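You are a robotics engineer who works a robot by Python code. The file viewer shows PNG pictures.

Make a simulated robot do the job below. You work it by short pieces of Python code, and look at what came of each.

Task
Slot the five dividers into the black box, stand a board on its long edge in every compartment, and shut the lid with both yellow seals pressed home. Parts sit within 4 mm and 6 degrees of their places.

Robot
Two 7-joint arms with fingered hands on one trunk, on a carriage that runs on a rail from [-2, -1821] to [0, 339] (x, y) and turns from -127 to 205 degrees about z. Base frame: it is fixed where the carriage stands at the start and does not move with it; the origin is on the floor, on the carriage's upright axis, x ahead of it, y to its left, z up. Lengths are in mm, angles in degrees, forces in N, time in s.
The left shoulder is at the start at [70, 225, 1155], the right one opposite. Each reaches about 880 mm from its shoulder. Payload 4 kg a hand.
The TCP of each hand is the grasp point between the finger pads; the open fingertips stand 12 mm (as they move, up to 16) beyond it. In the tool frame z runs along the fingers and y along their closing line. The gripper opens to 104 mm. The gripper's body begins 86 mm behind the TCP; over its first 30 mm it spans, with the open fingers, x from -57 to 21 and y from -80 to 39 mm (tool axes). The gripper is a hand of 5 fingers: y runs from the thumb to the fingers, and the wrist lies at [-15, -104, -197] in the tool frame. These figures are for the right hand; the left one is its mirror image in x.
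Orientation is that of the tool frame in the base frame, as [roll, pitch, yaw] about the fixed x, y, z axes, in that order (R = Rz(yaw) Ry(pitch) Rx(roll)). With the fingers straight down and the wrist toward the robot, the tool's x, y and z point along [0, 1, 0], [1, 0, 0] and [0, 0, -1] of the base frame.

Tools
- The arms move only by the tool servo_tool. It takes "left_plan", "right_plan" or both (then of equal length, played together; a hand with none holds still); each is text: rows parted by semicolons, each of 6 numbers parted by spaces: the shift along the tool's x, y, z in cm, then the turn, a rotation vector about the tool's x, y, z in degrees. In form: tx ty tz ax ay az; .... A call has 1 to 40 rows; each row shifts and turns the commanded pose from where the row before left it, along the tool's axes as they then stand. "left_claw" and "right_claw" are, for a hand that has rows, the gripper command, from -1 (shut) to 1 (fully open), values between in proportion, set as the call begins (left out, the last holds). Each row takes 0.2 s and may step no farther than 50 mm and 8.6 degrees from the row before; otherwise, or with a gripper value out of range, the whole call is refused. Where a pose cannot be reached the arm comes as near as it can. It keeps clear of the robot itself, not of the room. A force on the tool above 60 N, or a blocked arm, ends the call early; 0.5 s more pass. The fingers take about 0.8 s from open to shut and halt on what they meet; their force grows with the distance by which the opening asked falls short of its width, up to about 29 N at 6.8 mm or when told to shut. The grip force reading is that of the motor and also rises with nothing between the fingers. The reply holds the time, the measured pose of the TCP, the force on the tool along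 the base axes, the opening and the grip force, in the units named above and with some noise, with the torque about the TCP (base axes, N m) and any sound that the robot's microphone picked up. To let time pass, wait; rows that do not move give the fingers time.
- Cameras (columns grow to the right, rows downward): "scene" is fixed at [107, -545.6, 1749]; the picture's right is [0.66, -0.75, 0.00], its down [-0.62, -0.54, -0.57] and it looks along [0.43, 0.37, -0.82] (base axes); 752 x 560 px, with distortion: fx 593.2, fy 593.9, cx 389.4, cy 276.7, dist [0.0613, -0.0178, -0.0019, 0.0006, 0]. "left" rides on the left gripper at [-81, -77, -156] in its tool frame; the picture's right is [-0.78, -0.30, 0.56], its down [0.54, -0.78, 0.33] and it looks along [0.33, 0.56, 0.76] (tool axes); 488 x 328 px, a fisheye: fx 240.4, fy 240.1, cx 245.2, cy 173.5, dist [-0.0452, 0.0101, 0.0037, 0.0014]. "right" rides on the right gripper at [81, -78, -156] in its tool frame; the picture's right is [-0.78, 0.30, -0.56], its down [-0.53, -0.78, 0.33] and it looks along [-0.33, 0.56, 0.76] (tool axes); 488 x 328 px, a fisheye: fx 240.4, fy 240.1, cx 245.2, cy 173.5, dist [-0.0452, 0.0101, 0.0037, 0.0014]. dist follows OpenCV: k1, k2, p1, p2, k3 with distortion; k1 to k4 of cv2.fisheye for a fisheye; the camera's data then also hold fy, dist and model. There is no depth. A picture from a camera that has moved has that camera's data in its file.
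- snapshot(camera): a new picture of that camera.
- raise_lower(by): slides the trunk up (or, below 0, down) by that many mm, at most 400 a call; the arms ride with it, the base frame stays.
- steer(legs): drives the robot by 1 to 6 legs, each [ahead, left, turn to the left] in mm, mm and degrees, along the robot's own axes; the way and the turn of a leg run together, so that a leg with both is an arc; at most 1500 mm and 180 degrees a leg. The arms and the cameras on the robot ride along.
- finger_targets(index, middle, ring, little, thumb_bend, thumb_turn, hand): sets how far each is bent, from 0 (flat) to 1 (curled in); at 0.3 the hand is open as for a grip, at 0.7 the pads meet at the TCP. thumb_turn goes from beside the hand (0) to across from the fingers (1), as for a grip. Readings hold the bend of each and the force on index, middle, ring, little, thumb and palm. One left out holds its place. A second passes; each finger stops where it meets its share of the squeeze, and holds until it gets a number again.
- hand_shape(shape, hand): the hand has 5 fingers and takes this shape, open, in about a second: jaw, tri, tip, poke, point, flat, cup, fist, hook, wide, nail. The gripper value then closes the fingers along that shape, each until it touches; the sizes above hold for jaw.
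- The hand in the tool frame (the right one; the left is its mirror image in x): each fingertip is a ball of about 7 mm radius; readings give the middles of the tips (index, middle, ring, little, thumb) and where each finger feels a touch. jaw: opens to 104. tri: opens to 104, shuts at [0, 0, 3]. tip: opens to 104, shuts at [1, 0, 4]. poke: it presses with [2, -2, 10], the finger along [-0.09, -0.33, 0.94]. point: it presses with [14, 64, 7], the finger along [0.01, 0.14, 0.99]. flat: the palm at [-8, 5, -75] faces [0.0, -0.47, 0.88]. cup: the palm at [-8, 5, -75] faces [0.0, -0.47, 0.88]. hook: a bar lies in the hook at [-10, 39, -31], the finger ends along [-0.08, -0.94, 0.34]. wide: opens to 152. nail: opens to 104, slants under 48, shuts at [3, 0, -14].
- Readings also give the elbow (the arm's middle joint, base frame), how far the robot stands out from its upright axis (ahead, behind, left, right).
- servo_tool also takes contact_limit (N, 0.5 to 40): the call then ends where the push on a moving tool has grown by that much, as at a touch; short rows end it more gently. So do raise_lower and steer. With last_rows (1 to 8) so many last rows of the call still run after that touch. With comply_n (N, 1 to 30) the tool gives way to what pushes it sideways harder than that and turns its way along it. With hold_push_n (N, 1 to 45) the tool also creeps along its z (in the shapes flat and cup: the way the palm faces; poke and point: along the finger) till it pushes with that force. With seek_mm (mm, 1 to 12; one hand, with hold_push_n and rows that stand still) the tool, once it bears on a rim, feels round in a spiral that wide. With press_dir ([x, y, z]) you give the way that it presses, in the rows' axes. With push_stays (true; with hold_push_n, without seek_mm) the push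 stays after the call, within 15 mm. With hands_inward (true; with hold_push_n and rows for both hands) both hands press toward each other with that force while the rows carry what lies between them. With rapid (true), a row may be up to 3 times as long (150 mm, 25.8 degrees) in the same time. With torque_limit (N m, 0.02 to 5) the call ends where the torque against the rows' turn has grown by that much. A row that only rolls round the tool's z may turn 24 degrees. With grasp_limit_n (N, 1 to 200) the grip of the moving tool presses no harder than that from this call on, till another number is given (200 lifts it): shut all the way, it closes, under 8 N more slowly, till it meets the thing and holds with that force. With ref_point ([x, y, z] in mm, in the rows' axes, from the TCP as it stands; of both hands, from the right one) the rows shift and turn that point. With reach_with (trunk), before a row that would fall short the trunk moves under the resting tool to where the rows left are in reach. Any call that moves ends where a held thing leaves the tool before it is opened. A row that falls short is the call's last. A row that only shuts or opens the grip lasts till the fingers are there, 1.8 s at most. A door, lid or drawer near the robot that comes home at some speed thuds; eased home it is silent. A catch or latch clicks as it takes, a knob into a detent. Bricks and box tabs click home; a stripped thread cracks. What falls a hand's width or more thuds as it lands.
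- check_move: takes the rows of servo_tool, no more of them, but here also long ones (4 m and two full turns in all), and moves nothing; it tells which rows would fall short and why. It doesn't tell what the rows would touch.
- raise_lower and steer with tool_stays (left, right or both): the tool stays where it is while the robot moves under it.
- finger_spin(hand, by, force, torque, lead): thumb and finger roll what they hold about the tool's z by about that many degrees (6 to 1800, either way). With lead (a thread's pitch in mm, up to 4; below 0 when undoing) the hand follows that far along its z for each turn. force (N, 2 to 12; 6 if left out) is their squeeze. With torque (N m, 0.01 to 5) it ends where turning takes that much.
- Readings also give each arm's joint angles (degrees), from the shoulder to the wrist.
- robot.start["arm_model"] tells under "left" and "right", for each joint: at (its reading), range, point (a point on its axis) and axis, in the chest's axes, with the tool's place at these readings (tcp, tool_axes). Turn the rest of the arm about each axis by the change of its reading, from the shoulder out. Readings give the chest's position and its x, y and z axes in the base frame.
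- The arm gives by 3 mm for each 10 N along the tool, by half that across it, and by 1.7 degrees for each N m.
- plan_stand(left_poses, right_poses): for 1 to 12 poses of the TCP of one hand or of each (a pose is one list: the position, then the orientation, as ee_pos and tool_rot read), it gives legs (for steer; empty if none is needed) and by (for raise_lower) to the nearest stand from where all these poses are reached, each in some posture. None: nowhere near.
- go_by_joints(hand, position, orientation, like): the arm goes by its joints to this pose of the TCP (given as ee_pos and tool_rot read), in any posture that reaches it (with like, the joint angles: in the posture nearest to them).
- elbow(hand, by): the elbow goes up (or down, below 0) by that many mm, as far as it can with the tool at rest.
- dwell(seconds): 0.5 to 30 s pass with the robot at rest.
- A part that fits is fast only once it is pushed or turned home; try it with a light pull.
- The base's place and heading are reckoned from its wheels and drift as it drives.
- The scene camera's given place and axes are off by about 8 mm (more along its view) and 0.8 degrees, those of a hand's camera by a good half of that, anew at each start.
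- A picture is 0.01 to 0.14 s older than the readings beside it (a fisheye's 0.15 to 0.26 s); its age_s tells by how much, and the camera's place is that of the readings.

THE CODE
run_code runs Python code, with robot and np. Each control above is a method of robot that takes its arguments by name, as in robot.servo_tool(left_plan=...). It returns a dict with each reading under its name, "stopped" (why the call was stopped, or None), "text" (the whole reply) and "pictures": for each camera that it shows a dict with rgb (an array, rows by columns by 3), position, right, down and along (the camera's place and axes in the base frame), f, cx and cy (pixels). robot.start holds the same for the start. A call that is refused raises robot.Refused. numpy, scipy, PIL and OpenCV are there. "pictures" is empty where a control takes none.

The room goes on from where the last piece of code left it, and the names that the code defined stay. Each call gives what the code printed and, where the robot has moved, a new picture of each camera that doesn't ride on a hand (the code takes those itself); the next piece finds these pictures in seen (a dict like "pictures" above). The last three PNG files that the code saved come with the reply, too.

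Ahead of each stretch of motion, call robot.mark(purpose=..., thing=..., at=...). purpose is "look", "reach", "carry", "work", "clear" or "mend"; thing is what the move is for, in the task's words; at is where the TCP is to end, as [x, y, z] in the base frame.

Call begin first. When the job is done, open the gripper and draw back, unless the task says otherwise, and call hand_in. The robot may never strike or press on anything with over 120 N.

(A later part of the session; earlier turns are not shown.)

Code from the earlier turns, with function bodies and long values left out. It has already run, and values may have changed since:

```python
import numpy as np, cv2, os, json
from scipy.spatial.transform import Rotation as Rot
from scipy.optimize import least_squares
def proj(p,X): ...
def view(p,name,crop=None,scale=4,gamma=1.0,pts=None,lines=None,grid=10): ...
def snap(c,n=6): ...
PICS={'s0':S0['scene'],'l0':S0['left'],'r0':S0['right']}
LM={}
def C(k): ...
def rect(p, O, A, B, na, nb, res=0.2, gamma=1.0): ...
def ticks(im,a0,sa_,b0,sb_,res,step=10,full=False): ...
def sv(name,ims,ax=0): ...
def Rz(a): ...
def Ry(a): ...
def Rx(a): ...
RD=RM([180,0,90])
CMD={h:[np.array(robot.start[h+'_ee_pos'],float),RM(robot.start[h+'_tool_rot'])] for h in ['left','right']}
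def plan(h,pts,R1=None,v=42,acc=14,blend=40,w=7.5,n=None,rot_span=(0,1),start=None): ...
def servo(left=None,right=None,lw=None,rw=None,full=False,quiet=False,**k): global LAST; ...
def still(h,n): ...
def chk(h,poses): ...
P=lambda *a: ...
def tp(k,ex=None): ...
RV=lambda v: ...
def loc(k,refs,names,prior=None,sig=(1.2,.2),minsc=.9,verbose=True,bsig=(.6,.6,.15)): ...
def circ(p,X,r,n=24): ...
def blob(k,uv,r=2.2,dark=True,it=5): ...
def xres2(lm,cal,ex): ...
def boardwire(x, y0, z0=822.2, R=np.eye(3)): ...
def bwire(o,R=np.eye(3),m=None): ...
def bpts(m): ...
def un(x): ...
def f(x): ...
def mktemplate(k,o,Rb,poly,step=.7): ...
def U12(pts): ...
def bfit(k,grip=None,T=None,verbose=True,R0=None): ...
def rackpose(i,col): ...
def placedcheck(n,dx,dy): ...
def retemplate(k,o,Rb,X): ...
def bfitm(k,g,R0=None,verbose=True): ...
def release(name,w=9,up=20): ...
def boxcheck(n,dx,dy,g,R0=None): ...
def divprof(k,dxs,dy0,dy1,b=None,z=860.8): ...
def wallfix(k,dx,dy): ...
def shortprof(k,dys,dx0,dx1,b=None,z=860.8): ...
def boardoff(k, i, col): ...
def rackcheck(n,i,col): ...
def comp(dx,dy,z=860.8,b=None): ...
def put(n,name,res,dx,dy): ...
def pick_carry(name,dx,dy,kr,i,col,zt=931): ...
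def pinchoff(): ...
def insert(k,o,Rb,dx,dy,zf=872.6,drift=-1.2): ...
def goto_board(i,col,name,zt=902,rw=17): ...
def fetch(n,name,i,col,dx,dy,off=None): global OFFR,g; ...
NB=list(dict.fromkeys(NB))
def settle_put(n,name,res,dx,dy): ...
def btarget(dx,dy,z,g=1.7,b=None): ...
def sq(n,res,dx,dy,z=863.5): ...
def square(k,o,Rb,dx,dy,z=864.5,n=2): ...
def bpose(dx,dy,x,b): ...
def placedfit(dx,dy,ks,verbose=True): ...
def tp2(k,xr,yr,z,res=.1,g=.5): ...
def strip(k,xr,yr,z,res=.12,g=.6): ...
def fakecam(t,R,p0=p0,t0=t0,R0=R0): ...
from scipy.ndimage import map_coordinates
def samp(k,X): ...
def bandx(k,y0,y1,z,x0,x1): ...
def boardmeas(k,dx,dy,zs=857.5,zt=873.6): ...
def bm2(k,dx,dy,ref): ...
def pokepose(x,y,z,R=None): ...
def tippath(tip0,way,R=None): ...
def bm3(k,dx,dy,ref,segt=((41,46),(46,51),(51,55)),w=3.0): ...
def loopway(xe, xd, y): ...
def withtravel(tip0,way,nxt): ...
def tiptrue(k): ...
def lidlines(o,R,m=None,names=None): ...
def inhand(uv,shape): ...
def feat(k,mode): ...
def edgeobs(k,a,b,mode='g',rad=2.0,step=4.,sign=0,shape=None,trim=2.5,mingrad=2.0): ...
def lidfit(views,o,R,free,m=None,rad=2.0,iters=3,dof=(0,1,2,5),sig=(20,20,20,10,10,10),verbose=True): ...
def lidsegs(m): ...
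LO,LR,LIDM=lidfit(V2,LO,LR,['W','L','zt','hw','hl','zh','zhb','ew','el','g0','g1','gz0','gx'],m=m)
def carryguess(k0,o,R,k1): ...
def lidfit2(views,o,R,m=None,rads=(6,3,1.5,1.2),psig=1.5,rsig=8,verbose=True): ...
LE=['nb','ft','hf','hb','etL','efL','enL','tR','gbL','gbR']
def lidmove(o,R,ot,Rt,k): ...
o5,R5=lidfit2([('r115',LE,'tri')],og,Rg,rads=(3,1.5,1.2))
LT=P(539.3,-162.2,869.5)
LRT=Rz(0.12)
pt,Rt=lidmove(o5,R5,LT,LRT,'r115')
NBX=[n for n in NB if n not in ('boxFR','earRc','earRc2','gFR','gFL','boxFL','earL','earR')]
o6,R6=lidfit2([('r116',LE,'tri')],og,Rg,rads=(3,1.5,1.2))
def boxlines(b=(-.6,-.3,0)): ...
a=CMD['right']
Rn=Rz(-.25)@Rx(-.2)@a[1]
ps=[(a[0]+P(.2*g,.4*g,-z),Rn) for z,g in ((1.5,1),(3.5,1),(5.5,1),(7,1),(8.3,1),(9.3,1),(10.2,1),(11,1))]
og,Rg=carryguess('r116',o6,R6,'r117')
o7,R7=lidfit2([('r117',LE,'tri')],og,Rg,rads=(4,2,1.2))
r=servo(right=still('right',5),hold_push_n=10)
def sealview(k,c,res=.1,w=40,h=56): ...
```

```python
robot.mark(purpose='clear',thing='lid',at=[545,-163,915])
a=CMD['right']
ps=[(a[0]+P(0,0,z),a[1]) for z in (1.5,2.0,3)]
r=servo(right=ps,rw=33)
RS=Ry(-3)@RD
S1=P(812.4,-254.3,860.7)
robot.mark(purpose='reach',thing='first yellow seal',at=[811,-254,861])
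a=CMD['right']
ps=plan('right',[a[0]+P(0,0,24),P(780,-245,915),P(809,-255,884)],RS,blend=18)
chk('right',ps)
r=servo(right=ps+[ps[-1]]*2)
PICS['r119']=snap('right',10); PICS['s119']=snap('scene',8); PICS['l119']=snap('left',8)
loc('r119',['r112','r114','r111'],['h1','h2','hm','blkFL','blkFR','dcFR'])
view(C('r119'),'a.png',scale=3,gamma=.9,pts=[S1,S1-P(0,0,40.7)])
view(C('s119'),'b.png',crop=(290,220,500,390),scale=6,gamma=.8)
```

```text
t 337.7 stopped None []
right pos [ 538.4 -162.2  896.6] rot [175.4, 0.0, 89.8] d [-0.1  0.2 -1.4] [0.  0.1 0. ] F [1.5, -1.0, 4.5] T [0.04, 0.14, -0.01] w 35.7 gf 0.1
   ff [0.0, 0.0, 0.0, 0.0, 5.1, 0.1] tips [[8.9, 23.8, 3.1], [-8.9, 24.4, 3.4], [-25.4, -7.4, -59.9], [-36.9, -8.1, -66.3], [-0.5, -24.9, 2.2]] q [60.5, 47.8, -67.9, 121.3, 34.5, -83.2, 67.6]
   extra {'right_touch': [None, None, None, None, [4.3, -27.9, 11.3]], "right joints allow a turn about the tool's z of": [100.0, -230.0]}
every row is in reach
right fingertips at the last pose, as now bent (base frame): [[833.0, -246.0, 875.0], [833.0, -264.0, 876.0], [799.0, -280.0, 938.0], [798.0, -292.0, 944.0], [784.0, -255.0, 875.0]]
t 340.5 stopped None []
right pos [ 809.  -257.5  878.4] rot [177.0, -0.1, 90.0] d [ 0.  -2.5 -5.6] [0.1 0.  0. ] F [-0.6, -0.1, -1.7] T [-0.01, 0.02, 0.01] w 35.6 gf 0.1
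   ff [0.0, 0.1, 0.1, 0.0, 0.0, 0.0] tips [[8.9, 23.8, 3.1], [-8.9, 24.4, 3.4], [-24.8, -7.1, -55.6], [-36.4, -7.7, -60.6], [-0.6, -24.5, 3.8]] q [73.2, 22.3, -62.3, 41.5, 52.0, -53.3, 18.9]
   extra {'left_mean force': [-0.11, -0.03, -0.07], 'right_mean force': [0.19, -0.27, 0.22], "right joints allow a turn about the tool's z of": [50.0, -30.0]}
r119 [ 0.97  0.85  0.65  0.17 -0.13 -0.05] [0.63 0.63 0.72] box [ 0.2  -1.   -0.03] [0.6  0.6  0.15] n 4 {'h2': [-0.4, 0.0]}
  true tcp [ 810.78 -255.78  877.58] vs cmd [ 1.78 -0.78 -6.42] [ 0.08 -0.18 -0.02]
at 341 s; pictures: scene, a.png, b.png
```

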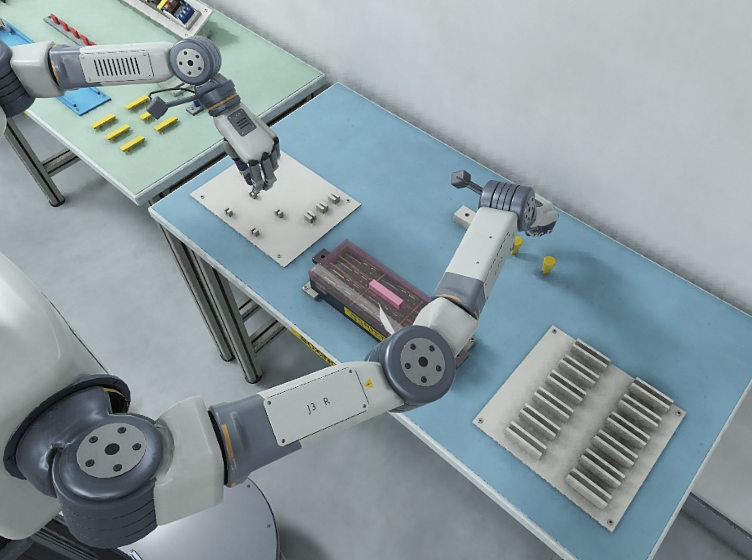

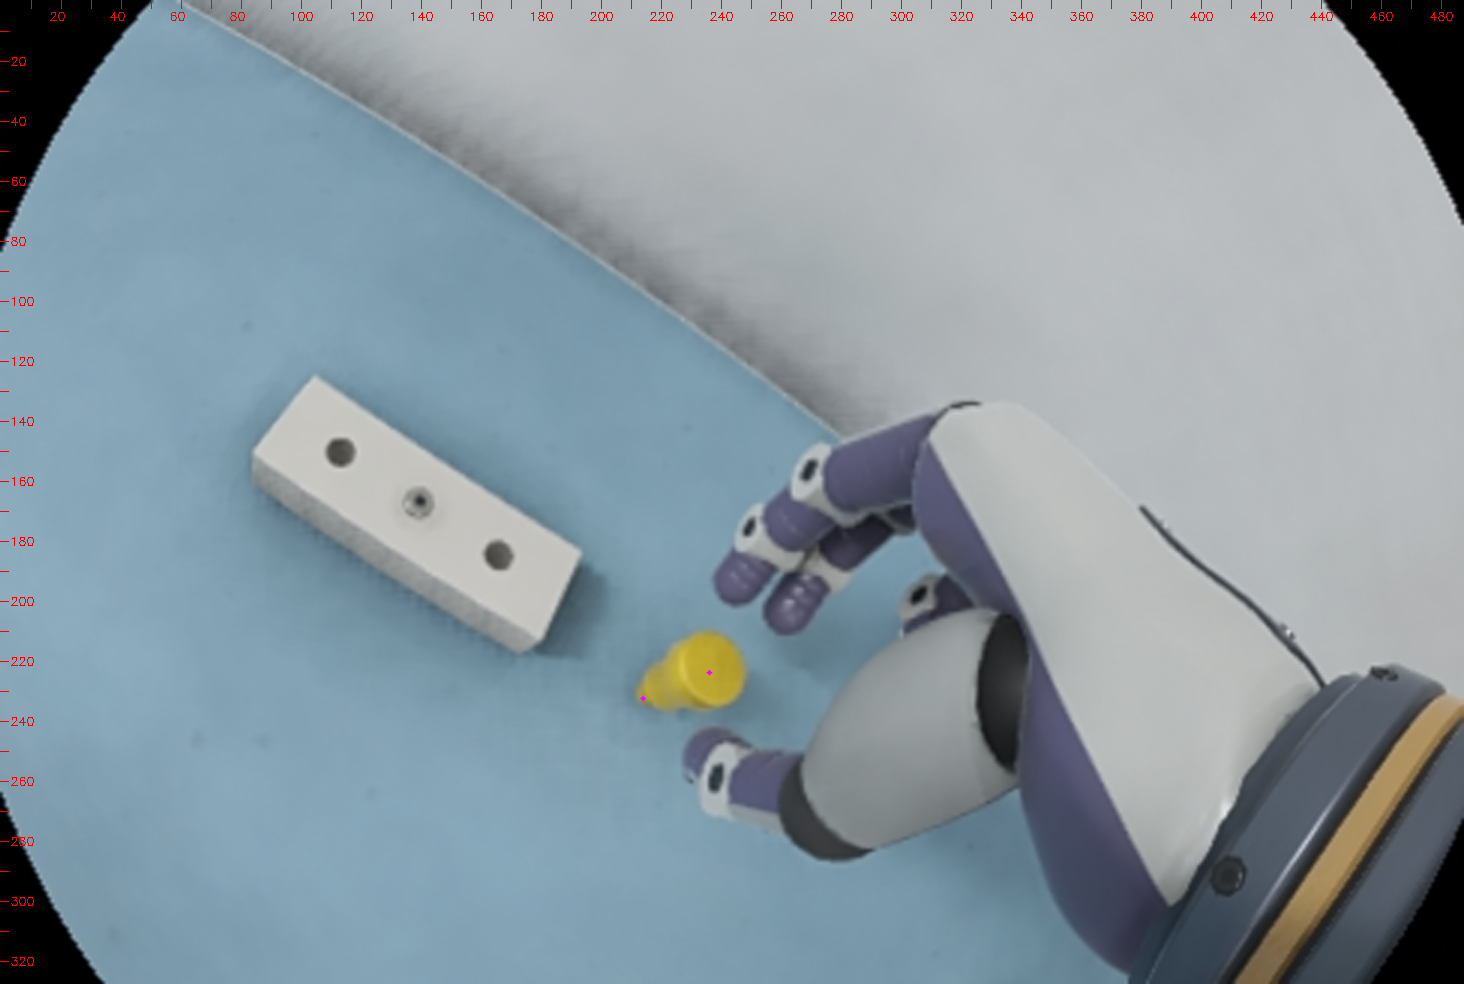

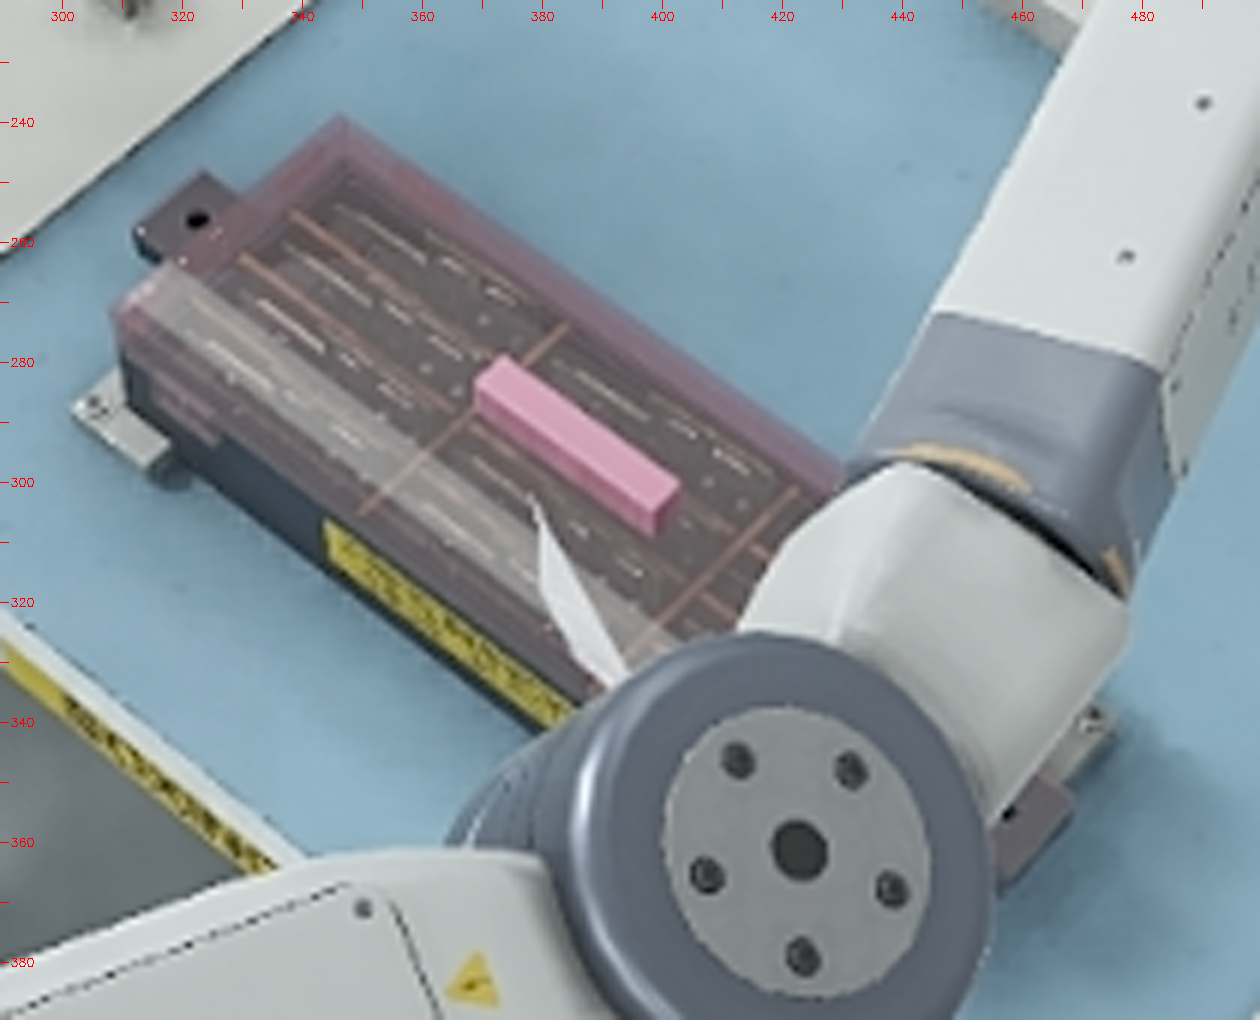

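```python
from scipy.ndimage import gaussian_filter
SM=dict(Rh=10.3,Th=5.,Rb=7.,Lb=28.,Rp=3.5,Lp=41.)
def sealcirc(c,ax,m,n=36):
    ax=ax/np.linalg.norm(ax); u=np.cross(ax,[0,1,0]); u/=np.linalg.norm(u); v=np.cross(ax,u); t=np.linspace(0,2*np.pi,n,endpoint=False); cs=np.cos(t)[:,None]*u+np.sin(t)[:,None]*v
    return [[c-ax*a+r*cs,c-ax*b+r*cs] for r,a,b in ((m['Rh'],0,m['Th']),(m['Rb'],m['Th'],m['Lb']),(m['Rp'],m['Lb'],m['Lp']))]
from scipy.spatial import ConvexHull
def sdhull(pts,G):
    E=ConvexHull(pts).equations; return (G@E[:,:2].T+E[:,2]).max(1)
def sealsd(p,c,ax,m,G):
    return np.min([sdhull(proj(p,np.concatenate(cc)),G) for cc in sealcirc(c,ax,m)],0)
def yel(k):
    im=PICS[k]['rgb'].astype(np.float32); return ((im[...,0]+im[...,1])/2-im[...,2])/(im.sum(2)/3+15)
from scipy.special import erf
def sealedge(k,c,ax,m,rad=2.5,excl=None,minstep=.25):
    # boundary points of the yellow region near the model outline
    p=C(k); Y=yel(k); out=[]
    cs=sealcirc(c,ax,m,72)
    for i,cc in enumerate(cs):
        pts=proj(p,np.concatenate(cc)); H=pts[ConvexHull(pts).vertices]; H=np.r_[H,H[:1]]
        s=np.r_[0,np.cumsum(np.linalg.norm(np.diff(H,axis=0),axis=1))]; ss=np.arange(0,s[-1],1.)
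        Q=np.c_[np.interp(ss,s,H[:,0]),np.interp(ss,s,H[:,1])]; T=np.roll(Q,-1,0)-np.roll(Q,1,0); N=np.c_[T[:,1],-T[:,0]]; N/=np.linalg.norm(N,axis=1)[:,None]
        ok=sealsd(p,c,ax,m,Q+N*.5)>.35
        for q,n in zip(Q[ok],N[ok]):
            if excl is not None and excl(q): continue
            d=np.arange(-rad-1,rad+1.01,.1); v=map_coordinates(Y,[q[1]+d*n[1],q[0]+d*n[0]],order=1,mode='nearest'); g=v[:-10]-v[10:]; dd=d[5:-5]; j=g.argmax()
            if g[j]>minstep and 0<j<len(g)-1:
                w=np.clip(g-.5*g[j],0,None)*(np.abs(dd-dd[j])<1.6); out.append(q+n*(w@dd)/w.sum())
    return np.array(out)
def sealfit(views,c,ax=P(0,0,1.),free=(),m=None,csig=(3,3,3),asig=1e-3,rads=(3,1.5,1.2),excl=None,verbose=True,bias=None):
    m=dict(SM if m is None else m); c0=np.array(c,float); ax0=np.array(ax,float); x=np.r_[np.zeros(5),[m[n] for n in free]]
    def un(z):
        mm=dict(m); mm.update(dict(zip(free,z[5:]))); return c0+z[:3],RV([z[3],z[4],0])@ax0,mm
    for rad in rads:
        c,ax,mm=un(x); ob=[(C(k),sealedge(k,c,ax,mm,rad,(excl or {}).get(k))) for k in views]
        def res(z):
            c,ax,mm=un(z); return [sealsd(p,c,ax,mm,G) if len(G) else np.zeros(0) for p,G in ob]
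        def f(z):
            r=np.concatenate(res(z))/.4; return np.r_[np.sign(r)*np.sqrt(np.log1p(r**2)),z[:3]/np.array(csig),z[3:5]/asig]
        s=least_squares(f,x,diff_step=None,x_scale=1.); x=s.x
    c,ax,mm=un(x)
    if verbose:
        sd=np.sqrt(np.diag(np.linalg.pinv(s.jac.T@s.jac)))
        print('top',c.round(2),'tilt(x,y deg)',np.degrees(ax[:2]).round(1),'tip',(c-ax*mm['Lp']).round(2),'sd',sd.round(2),{n:round(mm[n],2) for n in free},[(len(r_),round(float(np.mean(r_)),2),round(float(np.std(r_)),2)) for r_ in res(x) if len(r_)])
    return c,ax,mm
def sealwire(c,ax,m=None): return [np.r_[a,a[:1]] for cc in sealcirc(c,ax,SM if m is None else m,18) for a in cc]
c1,a1,SM2=sealfit(['r119','r111','r102','r118','r115','r101b'],S1,free=('Rh','Th','Rb','Lb','Rp','Lp'))
c1b,_,_=sealfit(['r119'],c1,m=SM2,csig=(3,3,.5))
view(C('r119'),'a.png',crop=(200,195,260,250),scale=16,gamma=1.,lines=sealwire(c1b,a1,SM2))
view(C('r119'),'b.png',crop=(200,195,260,250),scale=16,gamma=1.6)
```

```text
top [ 814.29 -254.56  860.43] tilt(x,y deg) [-0. -0.] tip [ 814.29 -254.56  821.18] sd [0.14 0.08 0.16 0.   0.   0.07 0.33 0.09 0.3  0.13 0.32] {'Rh': np.float64(10.42), 'Th': np.float64(7.92), 'Rb': np.float64(7.01), 'Lb': np.float64(28.08), 'Rp': np.float64(3.48), 'Lp': np.float64(39.26)} [(76, 0.28, 0.38), (68, -0.02, 0.26), (66, -0.06, 0.23), (56, -0.01, 0.24), (54, -0.08, 0.25), (56, -0.07, 0.22)]
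top [ 813.88 -254.61  861.59] tilt(x,y deg) [ 0. -0.] tip [ 813.88 -254.61  822.33] sd [0.23 0.21 0.41 0.   0.  ] {} [(78, 0.22, 0.2)]
at 341 s; pictures: a.png, b.png
```

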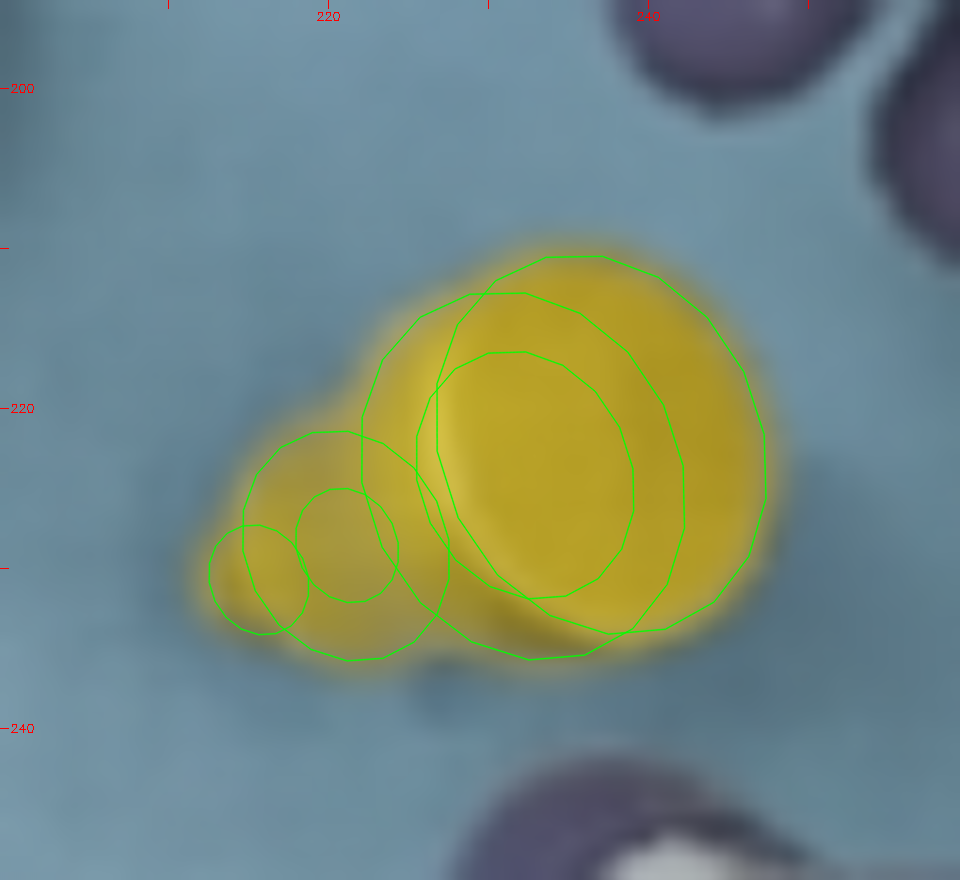

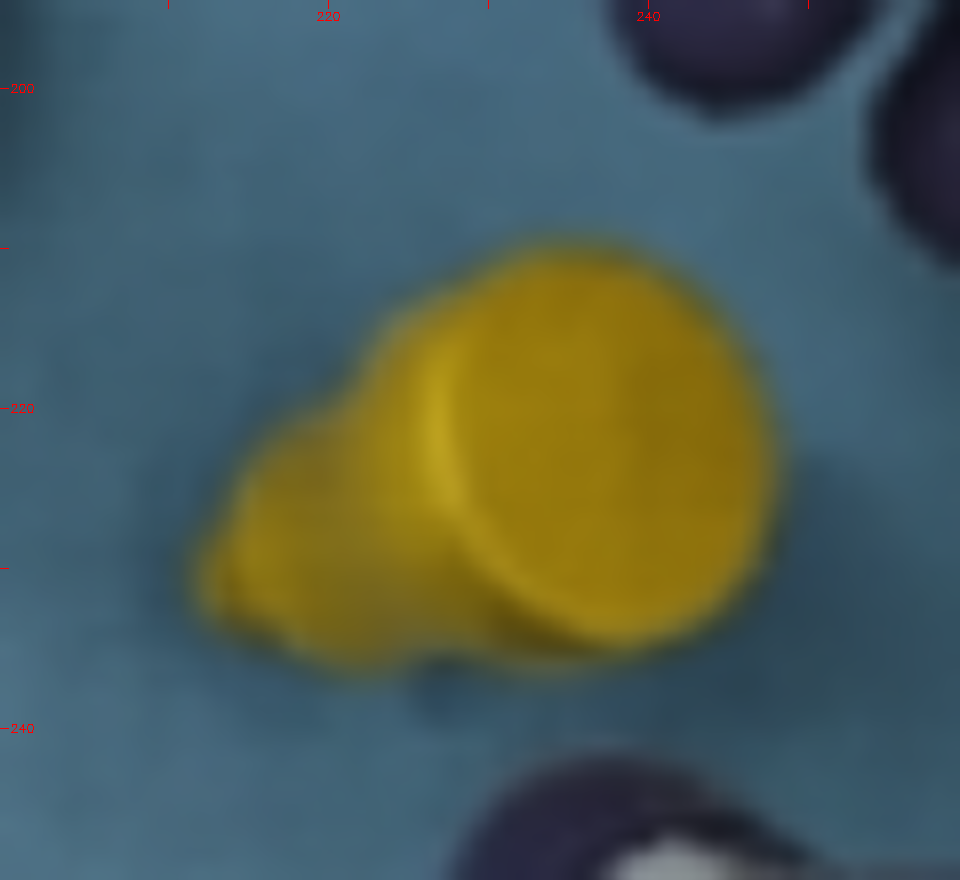

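```python
SM=dict(SM2); SM['Lp']=40.; SM['Th']=7.5; SM['Rh']=10.5
t_,_=tp('r119')
d=P(812.9,-254.9,859.8)-t_; print(d)
a=CMD['right']
ps=[(a[0]+d*P(g,g,f),a[1]) for f,g in ((.2,.6),(.45,1),(.7,1),(.9,1),(1.,1))]
r=servo(right=ps+[ps[-1]]*2,rw=29)
PICS['r120']=snap('right',10); PICS['s120']=snap('scene',8)
loc('r120',['r119'],['h1','h2','hm','blkFL','blkFR'])
c_,_,_=sealfit(['r120'],P(814.2,-254.9,860.3),csig=(3,3,.3))
c_2,_,_=sealfit(['r120','r119'],P(814.2,-254.9,860.3),csig=(3,3,3))
t_,R_=tp('r120'); tips=np.array(r['right_fingertips'])[[0,1,4]]
print('seal in tool',R_.T@(c_-t_),'tips',(t_+tips@R_.T).round(1))
view(C('r120'),'a.png',crop=(190,160,300,270),scale=9,gamma=1.,lines=sealwire(c_,P(0,0,1.)),pts=t_+tips@R_.T)
```

```text
[  2.12063184   0.88276183 -17.77996301]
t 342.0 stopped None []
right pos [ 811.3 -256.2  860.7] rot [177.0, 0.0, 90.0] d [ 0.2 -2.1 -5.5] [-0.  0.  0.] F [-0.2, 0.5, -0.2] T [-0.01, 0.01, 0.0] w 27.9 gf 0.0
   ff [0.1, 0.0, 0.0, 0.0, 0.0, 0.0] tips [[7.9, 20.5, 4.8], [-8.6, 21.3, 4.2], [-24.7, -6.8, -55.0], [-37.6, -7.6, -61.6], [-0.2, -21.6, 2.9]] q [72.2, 20.8, -62.2, 38.7, 51.8, -51.1, 17.9]
   extra {'left_mean force': [0.16, -0.12, -0.1], 'right_mean force': [-0.06, -0.33, 0.67], "right joints allow a turn about the tool's z of": [50.0, -20.0]}
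r120 [ 1.74  0.5   0.84  0.13 -0.13 -0.04] [0.54 0.58 0.47] box [ 0.2  -1.   -0.03] [0.6  0.6  0.15] n 5 {}
  true tcp [ 813.21 -254.27  859.71] vs cmd [ 2.09 -0.15 -6.51] [ 0.06 -0.15  0.01]
top [ 814.83 -255.42  860.79] tilt(x,y deg) [ 0. -0.] tip [ 814.83 -255.42  820.79] sd [0.18 0.18 0.27 0.   0.  ] {} [(77, 0.3, 0.28)]
top [ 812.83 -253.59  863.84] tilt(x,y deg) [-0. -0.] tip [ 812.83 -253.59  823.84] sd [0.22 0.22 0.4  0.   0.  ] {} [(80, 0.06, 0.32), (80, -0.03, 0.25)]
seal in tool [-1.1566242   1.67452704 -0.98983674] tips [[ 833.9 -246.4  856.1]
 [ 834.7 -262.9  856.7]
 [ 791.8 -254.5  855.6]]
at 343 s; pictures: scene, a.png
```

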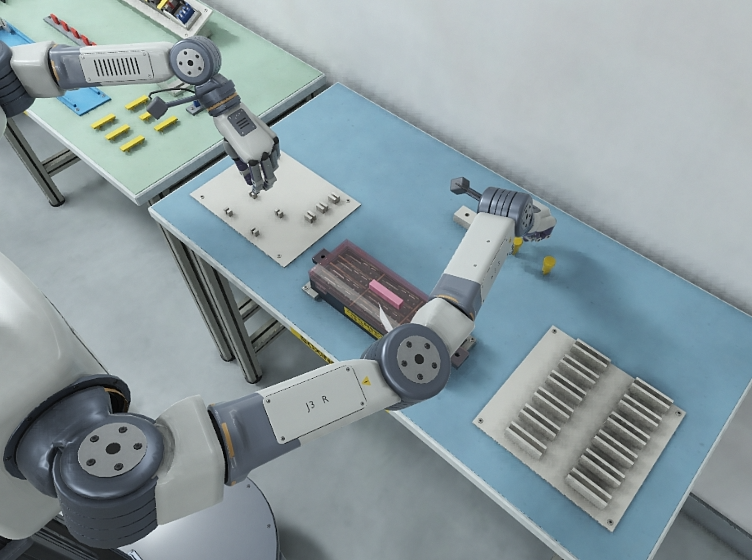

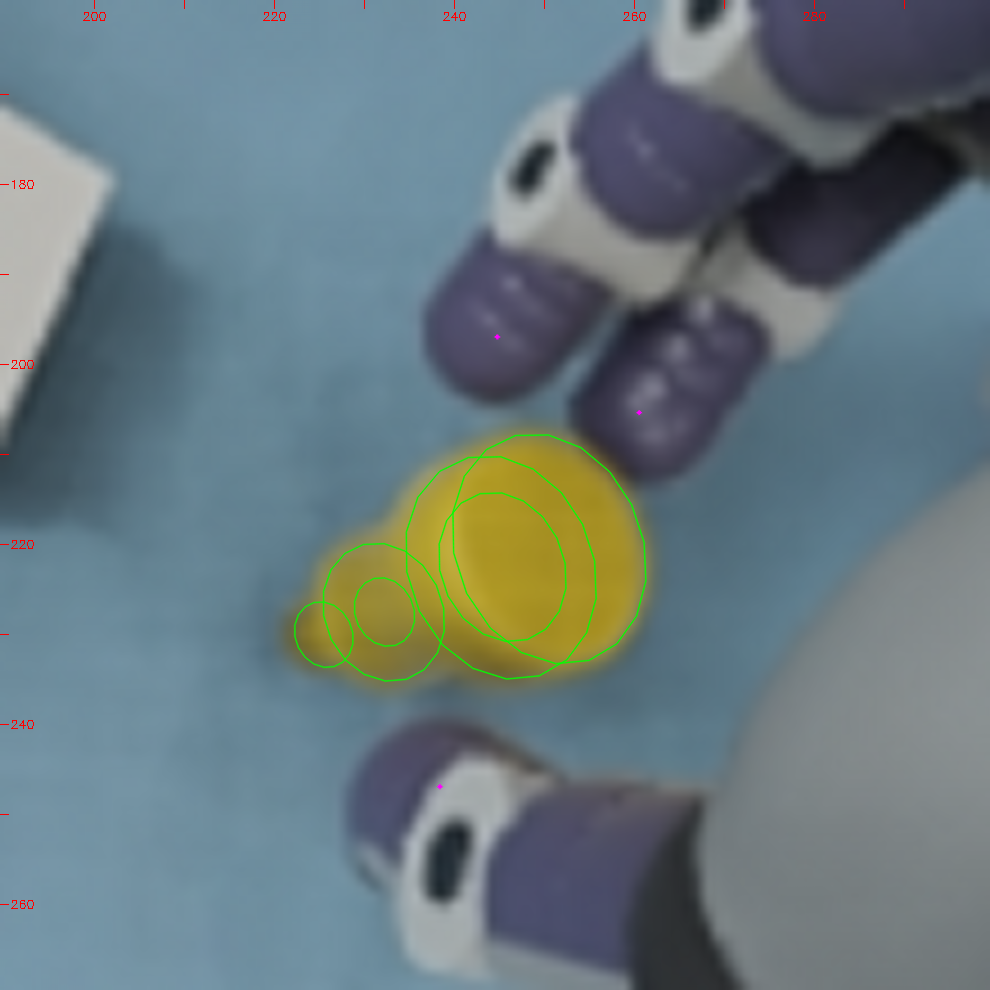

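```python
def sealfitb(views,c,free,m=None,rads=(3,1.5,1.2),excl=None):
    m=dict(SM if m is None else m); c0=np.array(c,float); ax=P(0,0,1.); x=np.r_[np.zeros(3),0,0,[m[n] for n in free]]
    def un(z):
        mm=dict(m); mm.update(dict(zip(free,z[5:]))); return c0+z[:3],mm
    for rad in rads:
        c,mm=un(x); ob=[(C(k),sealedge(k,c,ax,mm,rad,(excl or {}).get(k))) for k in views]
        def res(z):
            c,mm=un(z); return [sealsd(p,c,ax,mm,G)-(z[4] if p['cam']=='scene' else z[3]) for p,G in ob]
        def f(z):
            r=np.concatenate(res(z))/.4; return np.r_[np.sign(r)*np.sqrt(np.log1p(r**2)),z[:3]/5,z[3:5]/.5]
        s=least_squares(f,x); x=s.x
    c,mm=un(x); print(c.round(2),'bias',x[3:5].round(2),{n:round(float(mm[n]),2) for n in free},[(k,round(float(np.mean(r_)),2),round(float(np.std(r_)),2)) for k,r_ in zip(views,res(x))]); return c,mm
FR=('Rh','Th','Rb','Lb','Rp','Lp')
sealfitb(['r119','r120','r111','r102','r118','r115','r101b','r107','r103'],P(814,-254.6,860.5),FR)
sealfitb(['r119','r120','s111','s114','s117'],P(814,-254.6,860.5),FR)
sealfitb(['r111','r102','r118','r115','r101b','r107','r103','s111','s114'],P(814,-254.6,860.5),FR)
c1,SM3=sealfitb(['r119','r120','r111','r102','r118','r115','r101b','r107','r103','s111','s114'],P(814,-254.6,860.5),FR)
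c2,_=sealfitb(['r103','r104','r105','r106','s111','s114','s119'],LM['seal2'],(),m=SM3)
view(C('s120'),'a.png',crop=(490,195,570,285),scale=11,gamma=.9,pts=t_+tips@R_.T,lines=sealwire(c1,P(0,0,1.),SM3))
```

```text
[ 813.91 -254.49  861.53] bias [-0.6  0. ] {'Rh': 11.29, 'Th': 9.65, 'Rb': 8.02, 'Lb': 28.44, 'Rp': 4.34, 'Lp': 39.48} [('r119', -0.02, 0.21), ('r120', 0.15, 0.39), ('r111', 0.02, 0.24), ('r102', 0.01, 0.25), ('r118', 0.12, 0.27), ('r115', 0.07, 0.25), ('r101b', -0.04, 0.18), ('r107', 0.02, 0.19), ('r103', -0.02, 0.23)]
[ 813.7  -254.55  861.78] bias [-0.35 -0.23] {'Rh': 11.04, 'Th': 7.82, 'Rb': 7.69, 'Lb': 28.45, 'Rp': 3.83, 'Lp': 39.83} [('r119', -0.04, 0.18), ('r120', 0.1, 0.38), ('s111', -0.04, 0.32), ('s114', -0.02, 0.33), ('s117', 0.0, 0.36)]
[ 813.75 -254.22  860.53] bias [-0.01  0.07] {'Rh': 10.2, 'Th': 8.66, 'Rb': 6.95, 'Lb': 27.55, 'Rp': 3.46, 'Lp': 38.79} [('r111', 0.05, 0.22), ('r102', 0.03, 0.21), ('r118', 0.04, 0.2), ('r115', 0.0, 0.24), ('r101b', 0.02, 0.25), ('r107', -0.04, 0.22), ('r103', -0.11, 0.19), ('s111', 0.01, 0.25), ('s114', 0.04, 0.24)]
[ 813.81 -254.44  861.46] bias [-0.57 -0.43] {'Rh': 11.29, 'Th': 9.38, 'Rb': 7.95, 'Lb': 28.39, 'Rp': 4.2, 'Lp': 39.66} [('r119', -0.01, 0.22), ('r120', 0.17, 0.44), ('r111', 0.0, 0.22), ('r102', 0.01, 0.23), ('r118', 0.11, 0.26), ('r115', 0.07, 0.25), ('r101b', -0.03, 0.17), ('r107', 0.04, 0.22), ('r103', -0.03, 0.22), ('s111', 0.0, 0.25), ('s114', 0.02, 0.26)]
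[ 813.78 -327.65  860.61] bias [-0.47 -0.42] {} [('r103', -0.01, 0.21), ('r104', 0.02, 0.24), ('r105', -0.02, 0.17), ('r106', 0.05, 0.23), ('s111', 0.02, 0.2), ('s114', 0.01, 0.2), ('s119', 0.04, 0.26)]
at 343 s; pictures: a.png
```

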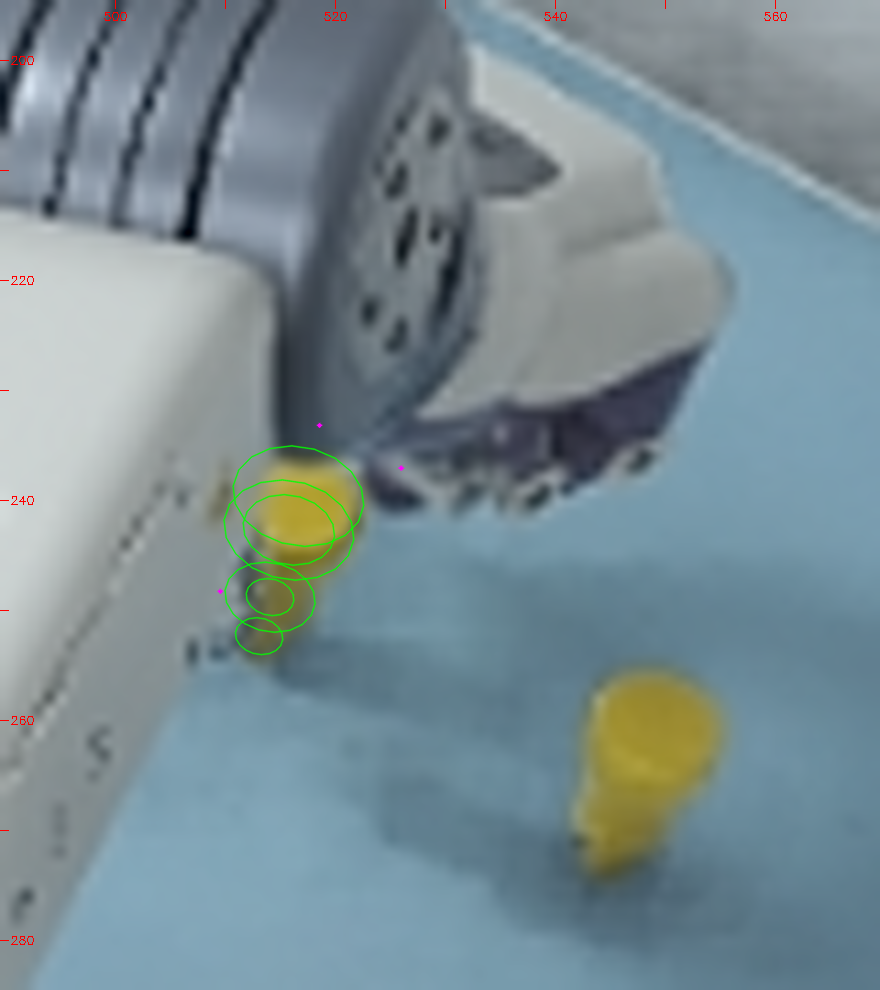

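```python
SM=dict(Rh=11.0,Th=8.,Rb=7.6,Lb=28.4,Rp=3.9,Lp=40.)
r=servo(right=still('right',3),rw=0,grasp_limit_n=6)
print(r['right_touch'])
PICS['r121']=snap('right',10)
loc('r121',['r120'],['h1','h2','hm','blkFL','blkFR'])
c_,ax_,_=sealfit(['r121'],P(813.8,-254.45,861.3),csig=(2,2,.3),asig=5)
view(C('r121'),'a.png',crop=(190,160,300,270),scale=9,gamma=1.,lines=sealwire(c_,ax_))
```

```text
t 344.5 stopped None []
right pos [ 811.4 -256.1  860.6] rot [177.0, 0.0, 90.0] d [ 0.3 -2.  -5.6] [-0.  0.  0.] F [0.2, -0.2, 0.3] T [0.01, 0.0, 0.01] w 14.2 gf 5.6
   ff [3.0, 2.0, 0.0, 0.1, 4.4, 0.0] tips [[8.7, 13.2, 4.2], [-8.7, 14.0, 3.9], [-24.6, -6.8, -62.3], [-35.8, -6.5, -68.0], [-1.0, -15.6, 3.6]] q [72.2, 20.8, -62.2, 38.7, 51.7, -51.1, 17.9]
   extra {'left_mean force': [-0.09, 0.04, -0.01], 'right_mean force': [0.02, -0.05, 0.15], 'right_touch': [[5.7, 9.6, 5.5], [-6.0, 9.4, 4.4], None, None, [-0.8, -10.7, 3.4]], "right joints allow a turn about the tool's z of": [50.0, -20.0]}
[[5.7, 9.6, 5.5], [-6.0, 9.4, 4.4], None, None, [-0.8, -10.7, 3.4]]
r121 [ 1.57  0.36  1.08  0.12 -0.13 -0.  ] [0.54 0.58 0.47] box [ 0.2  -1.   -0.03] [0.6  0.6  0.15] n 5 {}
  true tcp [ 813.16 -254.22  859.83] vs cmd [ 2.04 -0.1  -6.39] [ 0.06 -0.17  0.04]
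top [ 813.47 -255.04  861.35] tilt(x,y deg) [-0.7  0.5] tip [ 813.98 -255.4   821.36] sd [0.22 0.21 0.28 0.35 0.35] {} [(77, 0.01, 0.24)]
at 345 s; pictures: scene, a.png
```

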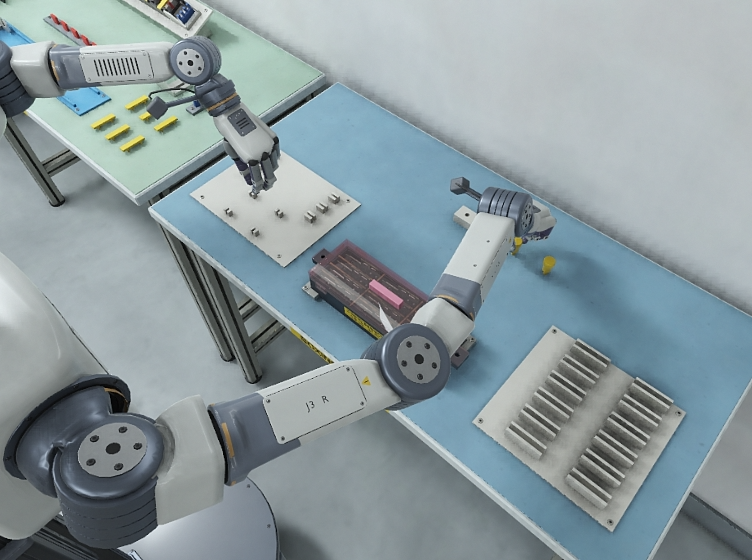

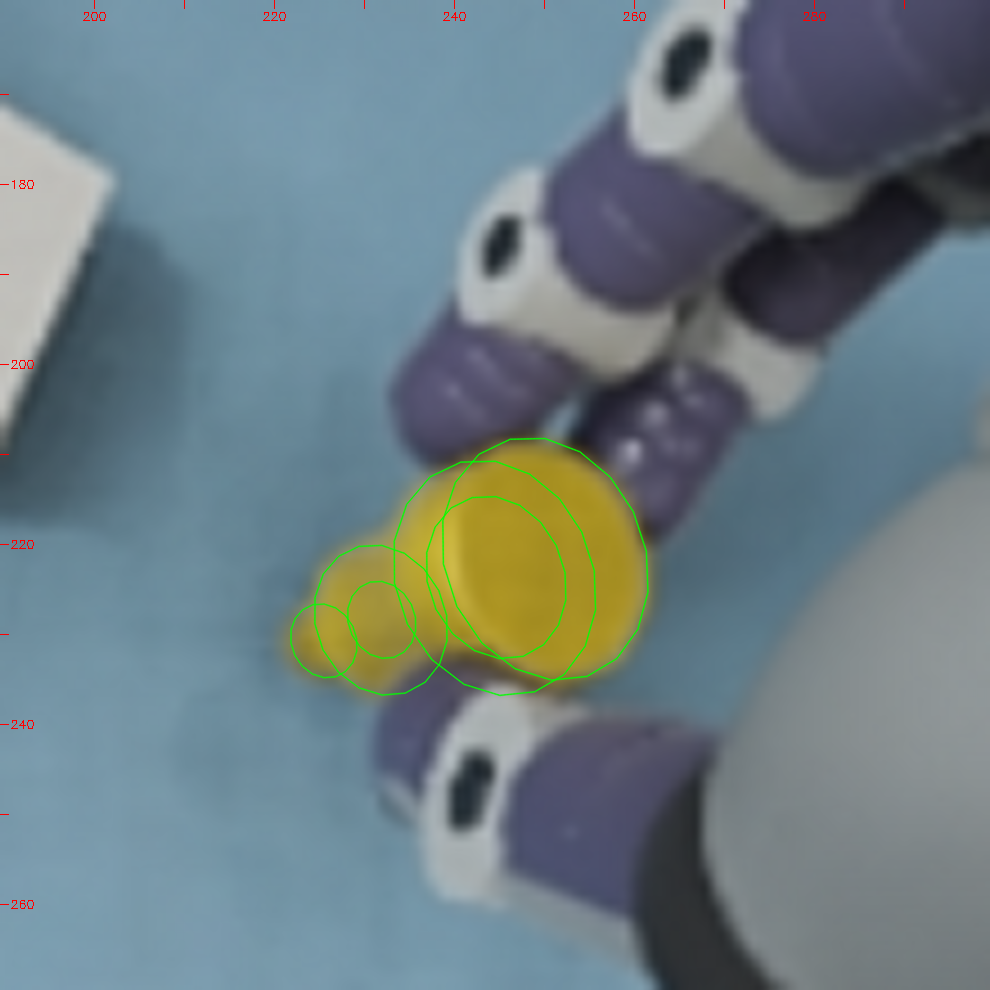

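```python
robot.mark(purpose='carry',thing='first yellow seal',at=[539,-5,895])
a=CMD['right']
OFFR=P(1.5,.3,-4.5)
tgt=P(538.6,-3.5,916)-OFFR
ps=still('right',1)+plan('right',[a[0]+P(0,0,45),P(720,-170,945),P(560,-8,945),tgt],RS,blend=25,acc=12)
chk('right',ps)
r=servo(right=ps+[ps[-1]]*2,grasp_limit_n=16)
print(r['right_touch'])
PICS['r122']=snap('right',10); PICS['s122']=snap('scene',8); PICS['l122']=snap('left',10)
loc('r122',['r110','r57','r58','r55','r117'],[n for n in NBX if n!='boxNL']+['L1tr'][:0])
view(C('r122'),'a.png',scale=3,gamma=.8)
view(C('l122'),'b.png',crop=(190,70,310,190),scale=8,gamma=.8)
```

```text
every row is in reach
right fingertips at the last pose, as now bent (base frame): [[551.0, 5.0, 912.0], [552.0, -13.0, 912.0], [527.0, -29.0, 977.0], [527.0, -40.0, 983.0], [522.0, -5.0, 912.0]]
t 348.1 stopped None []
right pos [537.4  -5.3 917. ] rot [177.3, 0.1, 90.0] d [ 0.3 -1.5 -3.5] [-0.1  0.3 -0. ] F [1.1, -0.1, 0.0] T [0.0, -0.01, 0.0] w 11.9 gf 15.8
   ff [9.0, 5.1, 0.0, 0.1, 15.0, 0.0] tips [[9.7, 12.2, 4.1], [-9.9, 12.2, 3.3], [-25.3, -4.9, -64.6], [-36.9, -5.1, -70.4], [0.3, -14.1, 2.9]] q [68.4, 20.8, -73.7, 110.2, 33.6, -97.5, 76.6]
   extra {'left_mean force': [-0.06, -0.01, -0.1], 'right_mean force': [-0.12, -0.04, -0.04], 'right_touch': [[7.4, 9.7, 4.8], [-7.6, 8.7, 3.3], None, None, [-0.3, -10.2, 3.2]], "right joints allow a turn about the tool's z of": [100.0, -230.0]}
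[[7.4, 9.7, 4.8], [-7.6, 8.7, 3.3], None, None, [-0.3, -10.2, 3.2]]
r122 [ 0.48  1.97  1.85  0.13 -0.02  0.04] [0.47 0.64 0.67] box [ 0.2  -1.   -0.03] [0.6  0.6  0.15] n 5 {'h1': [0.3, 0.5]}
  true tcp [536.9   -3.45 917.49] vs cmd [-0.2   0.35 -3.01] [-0.02  0.45 -0.04]
at 348 s; pictures: scene, a.png, b.png
```

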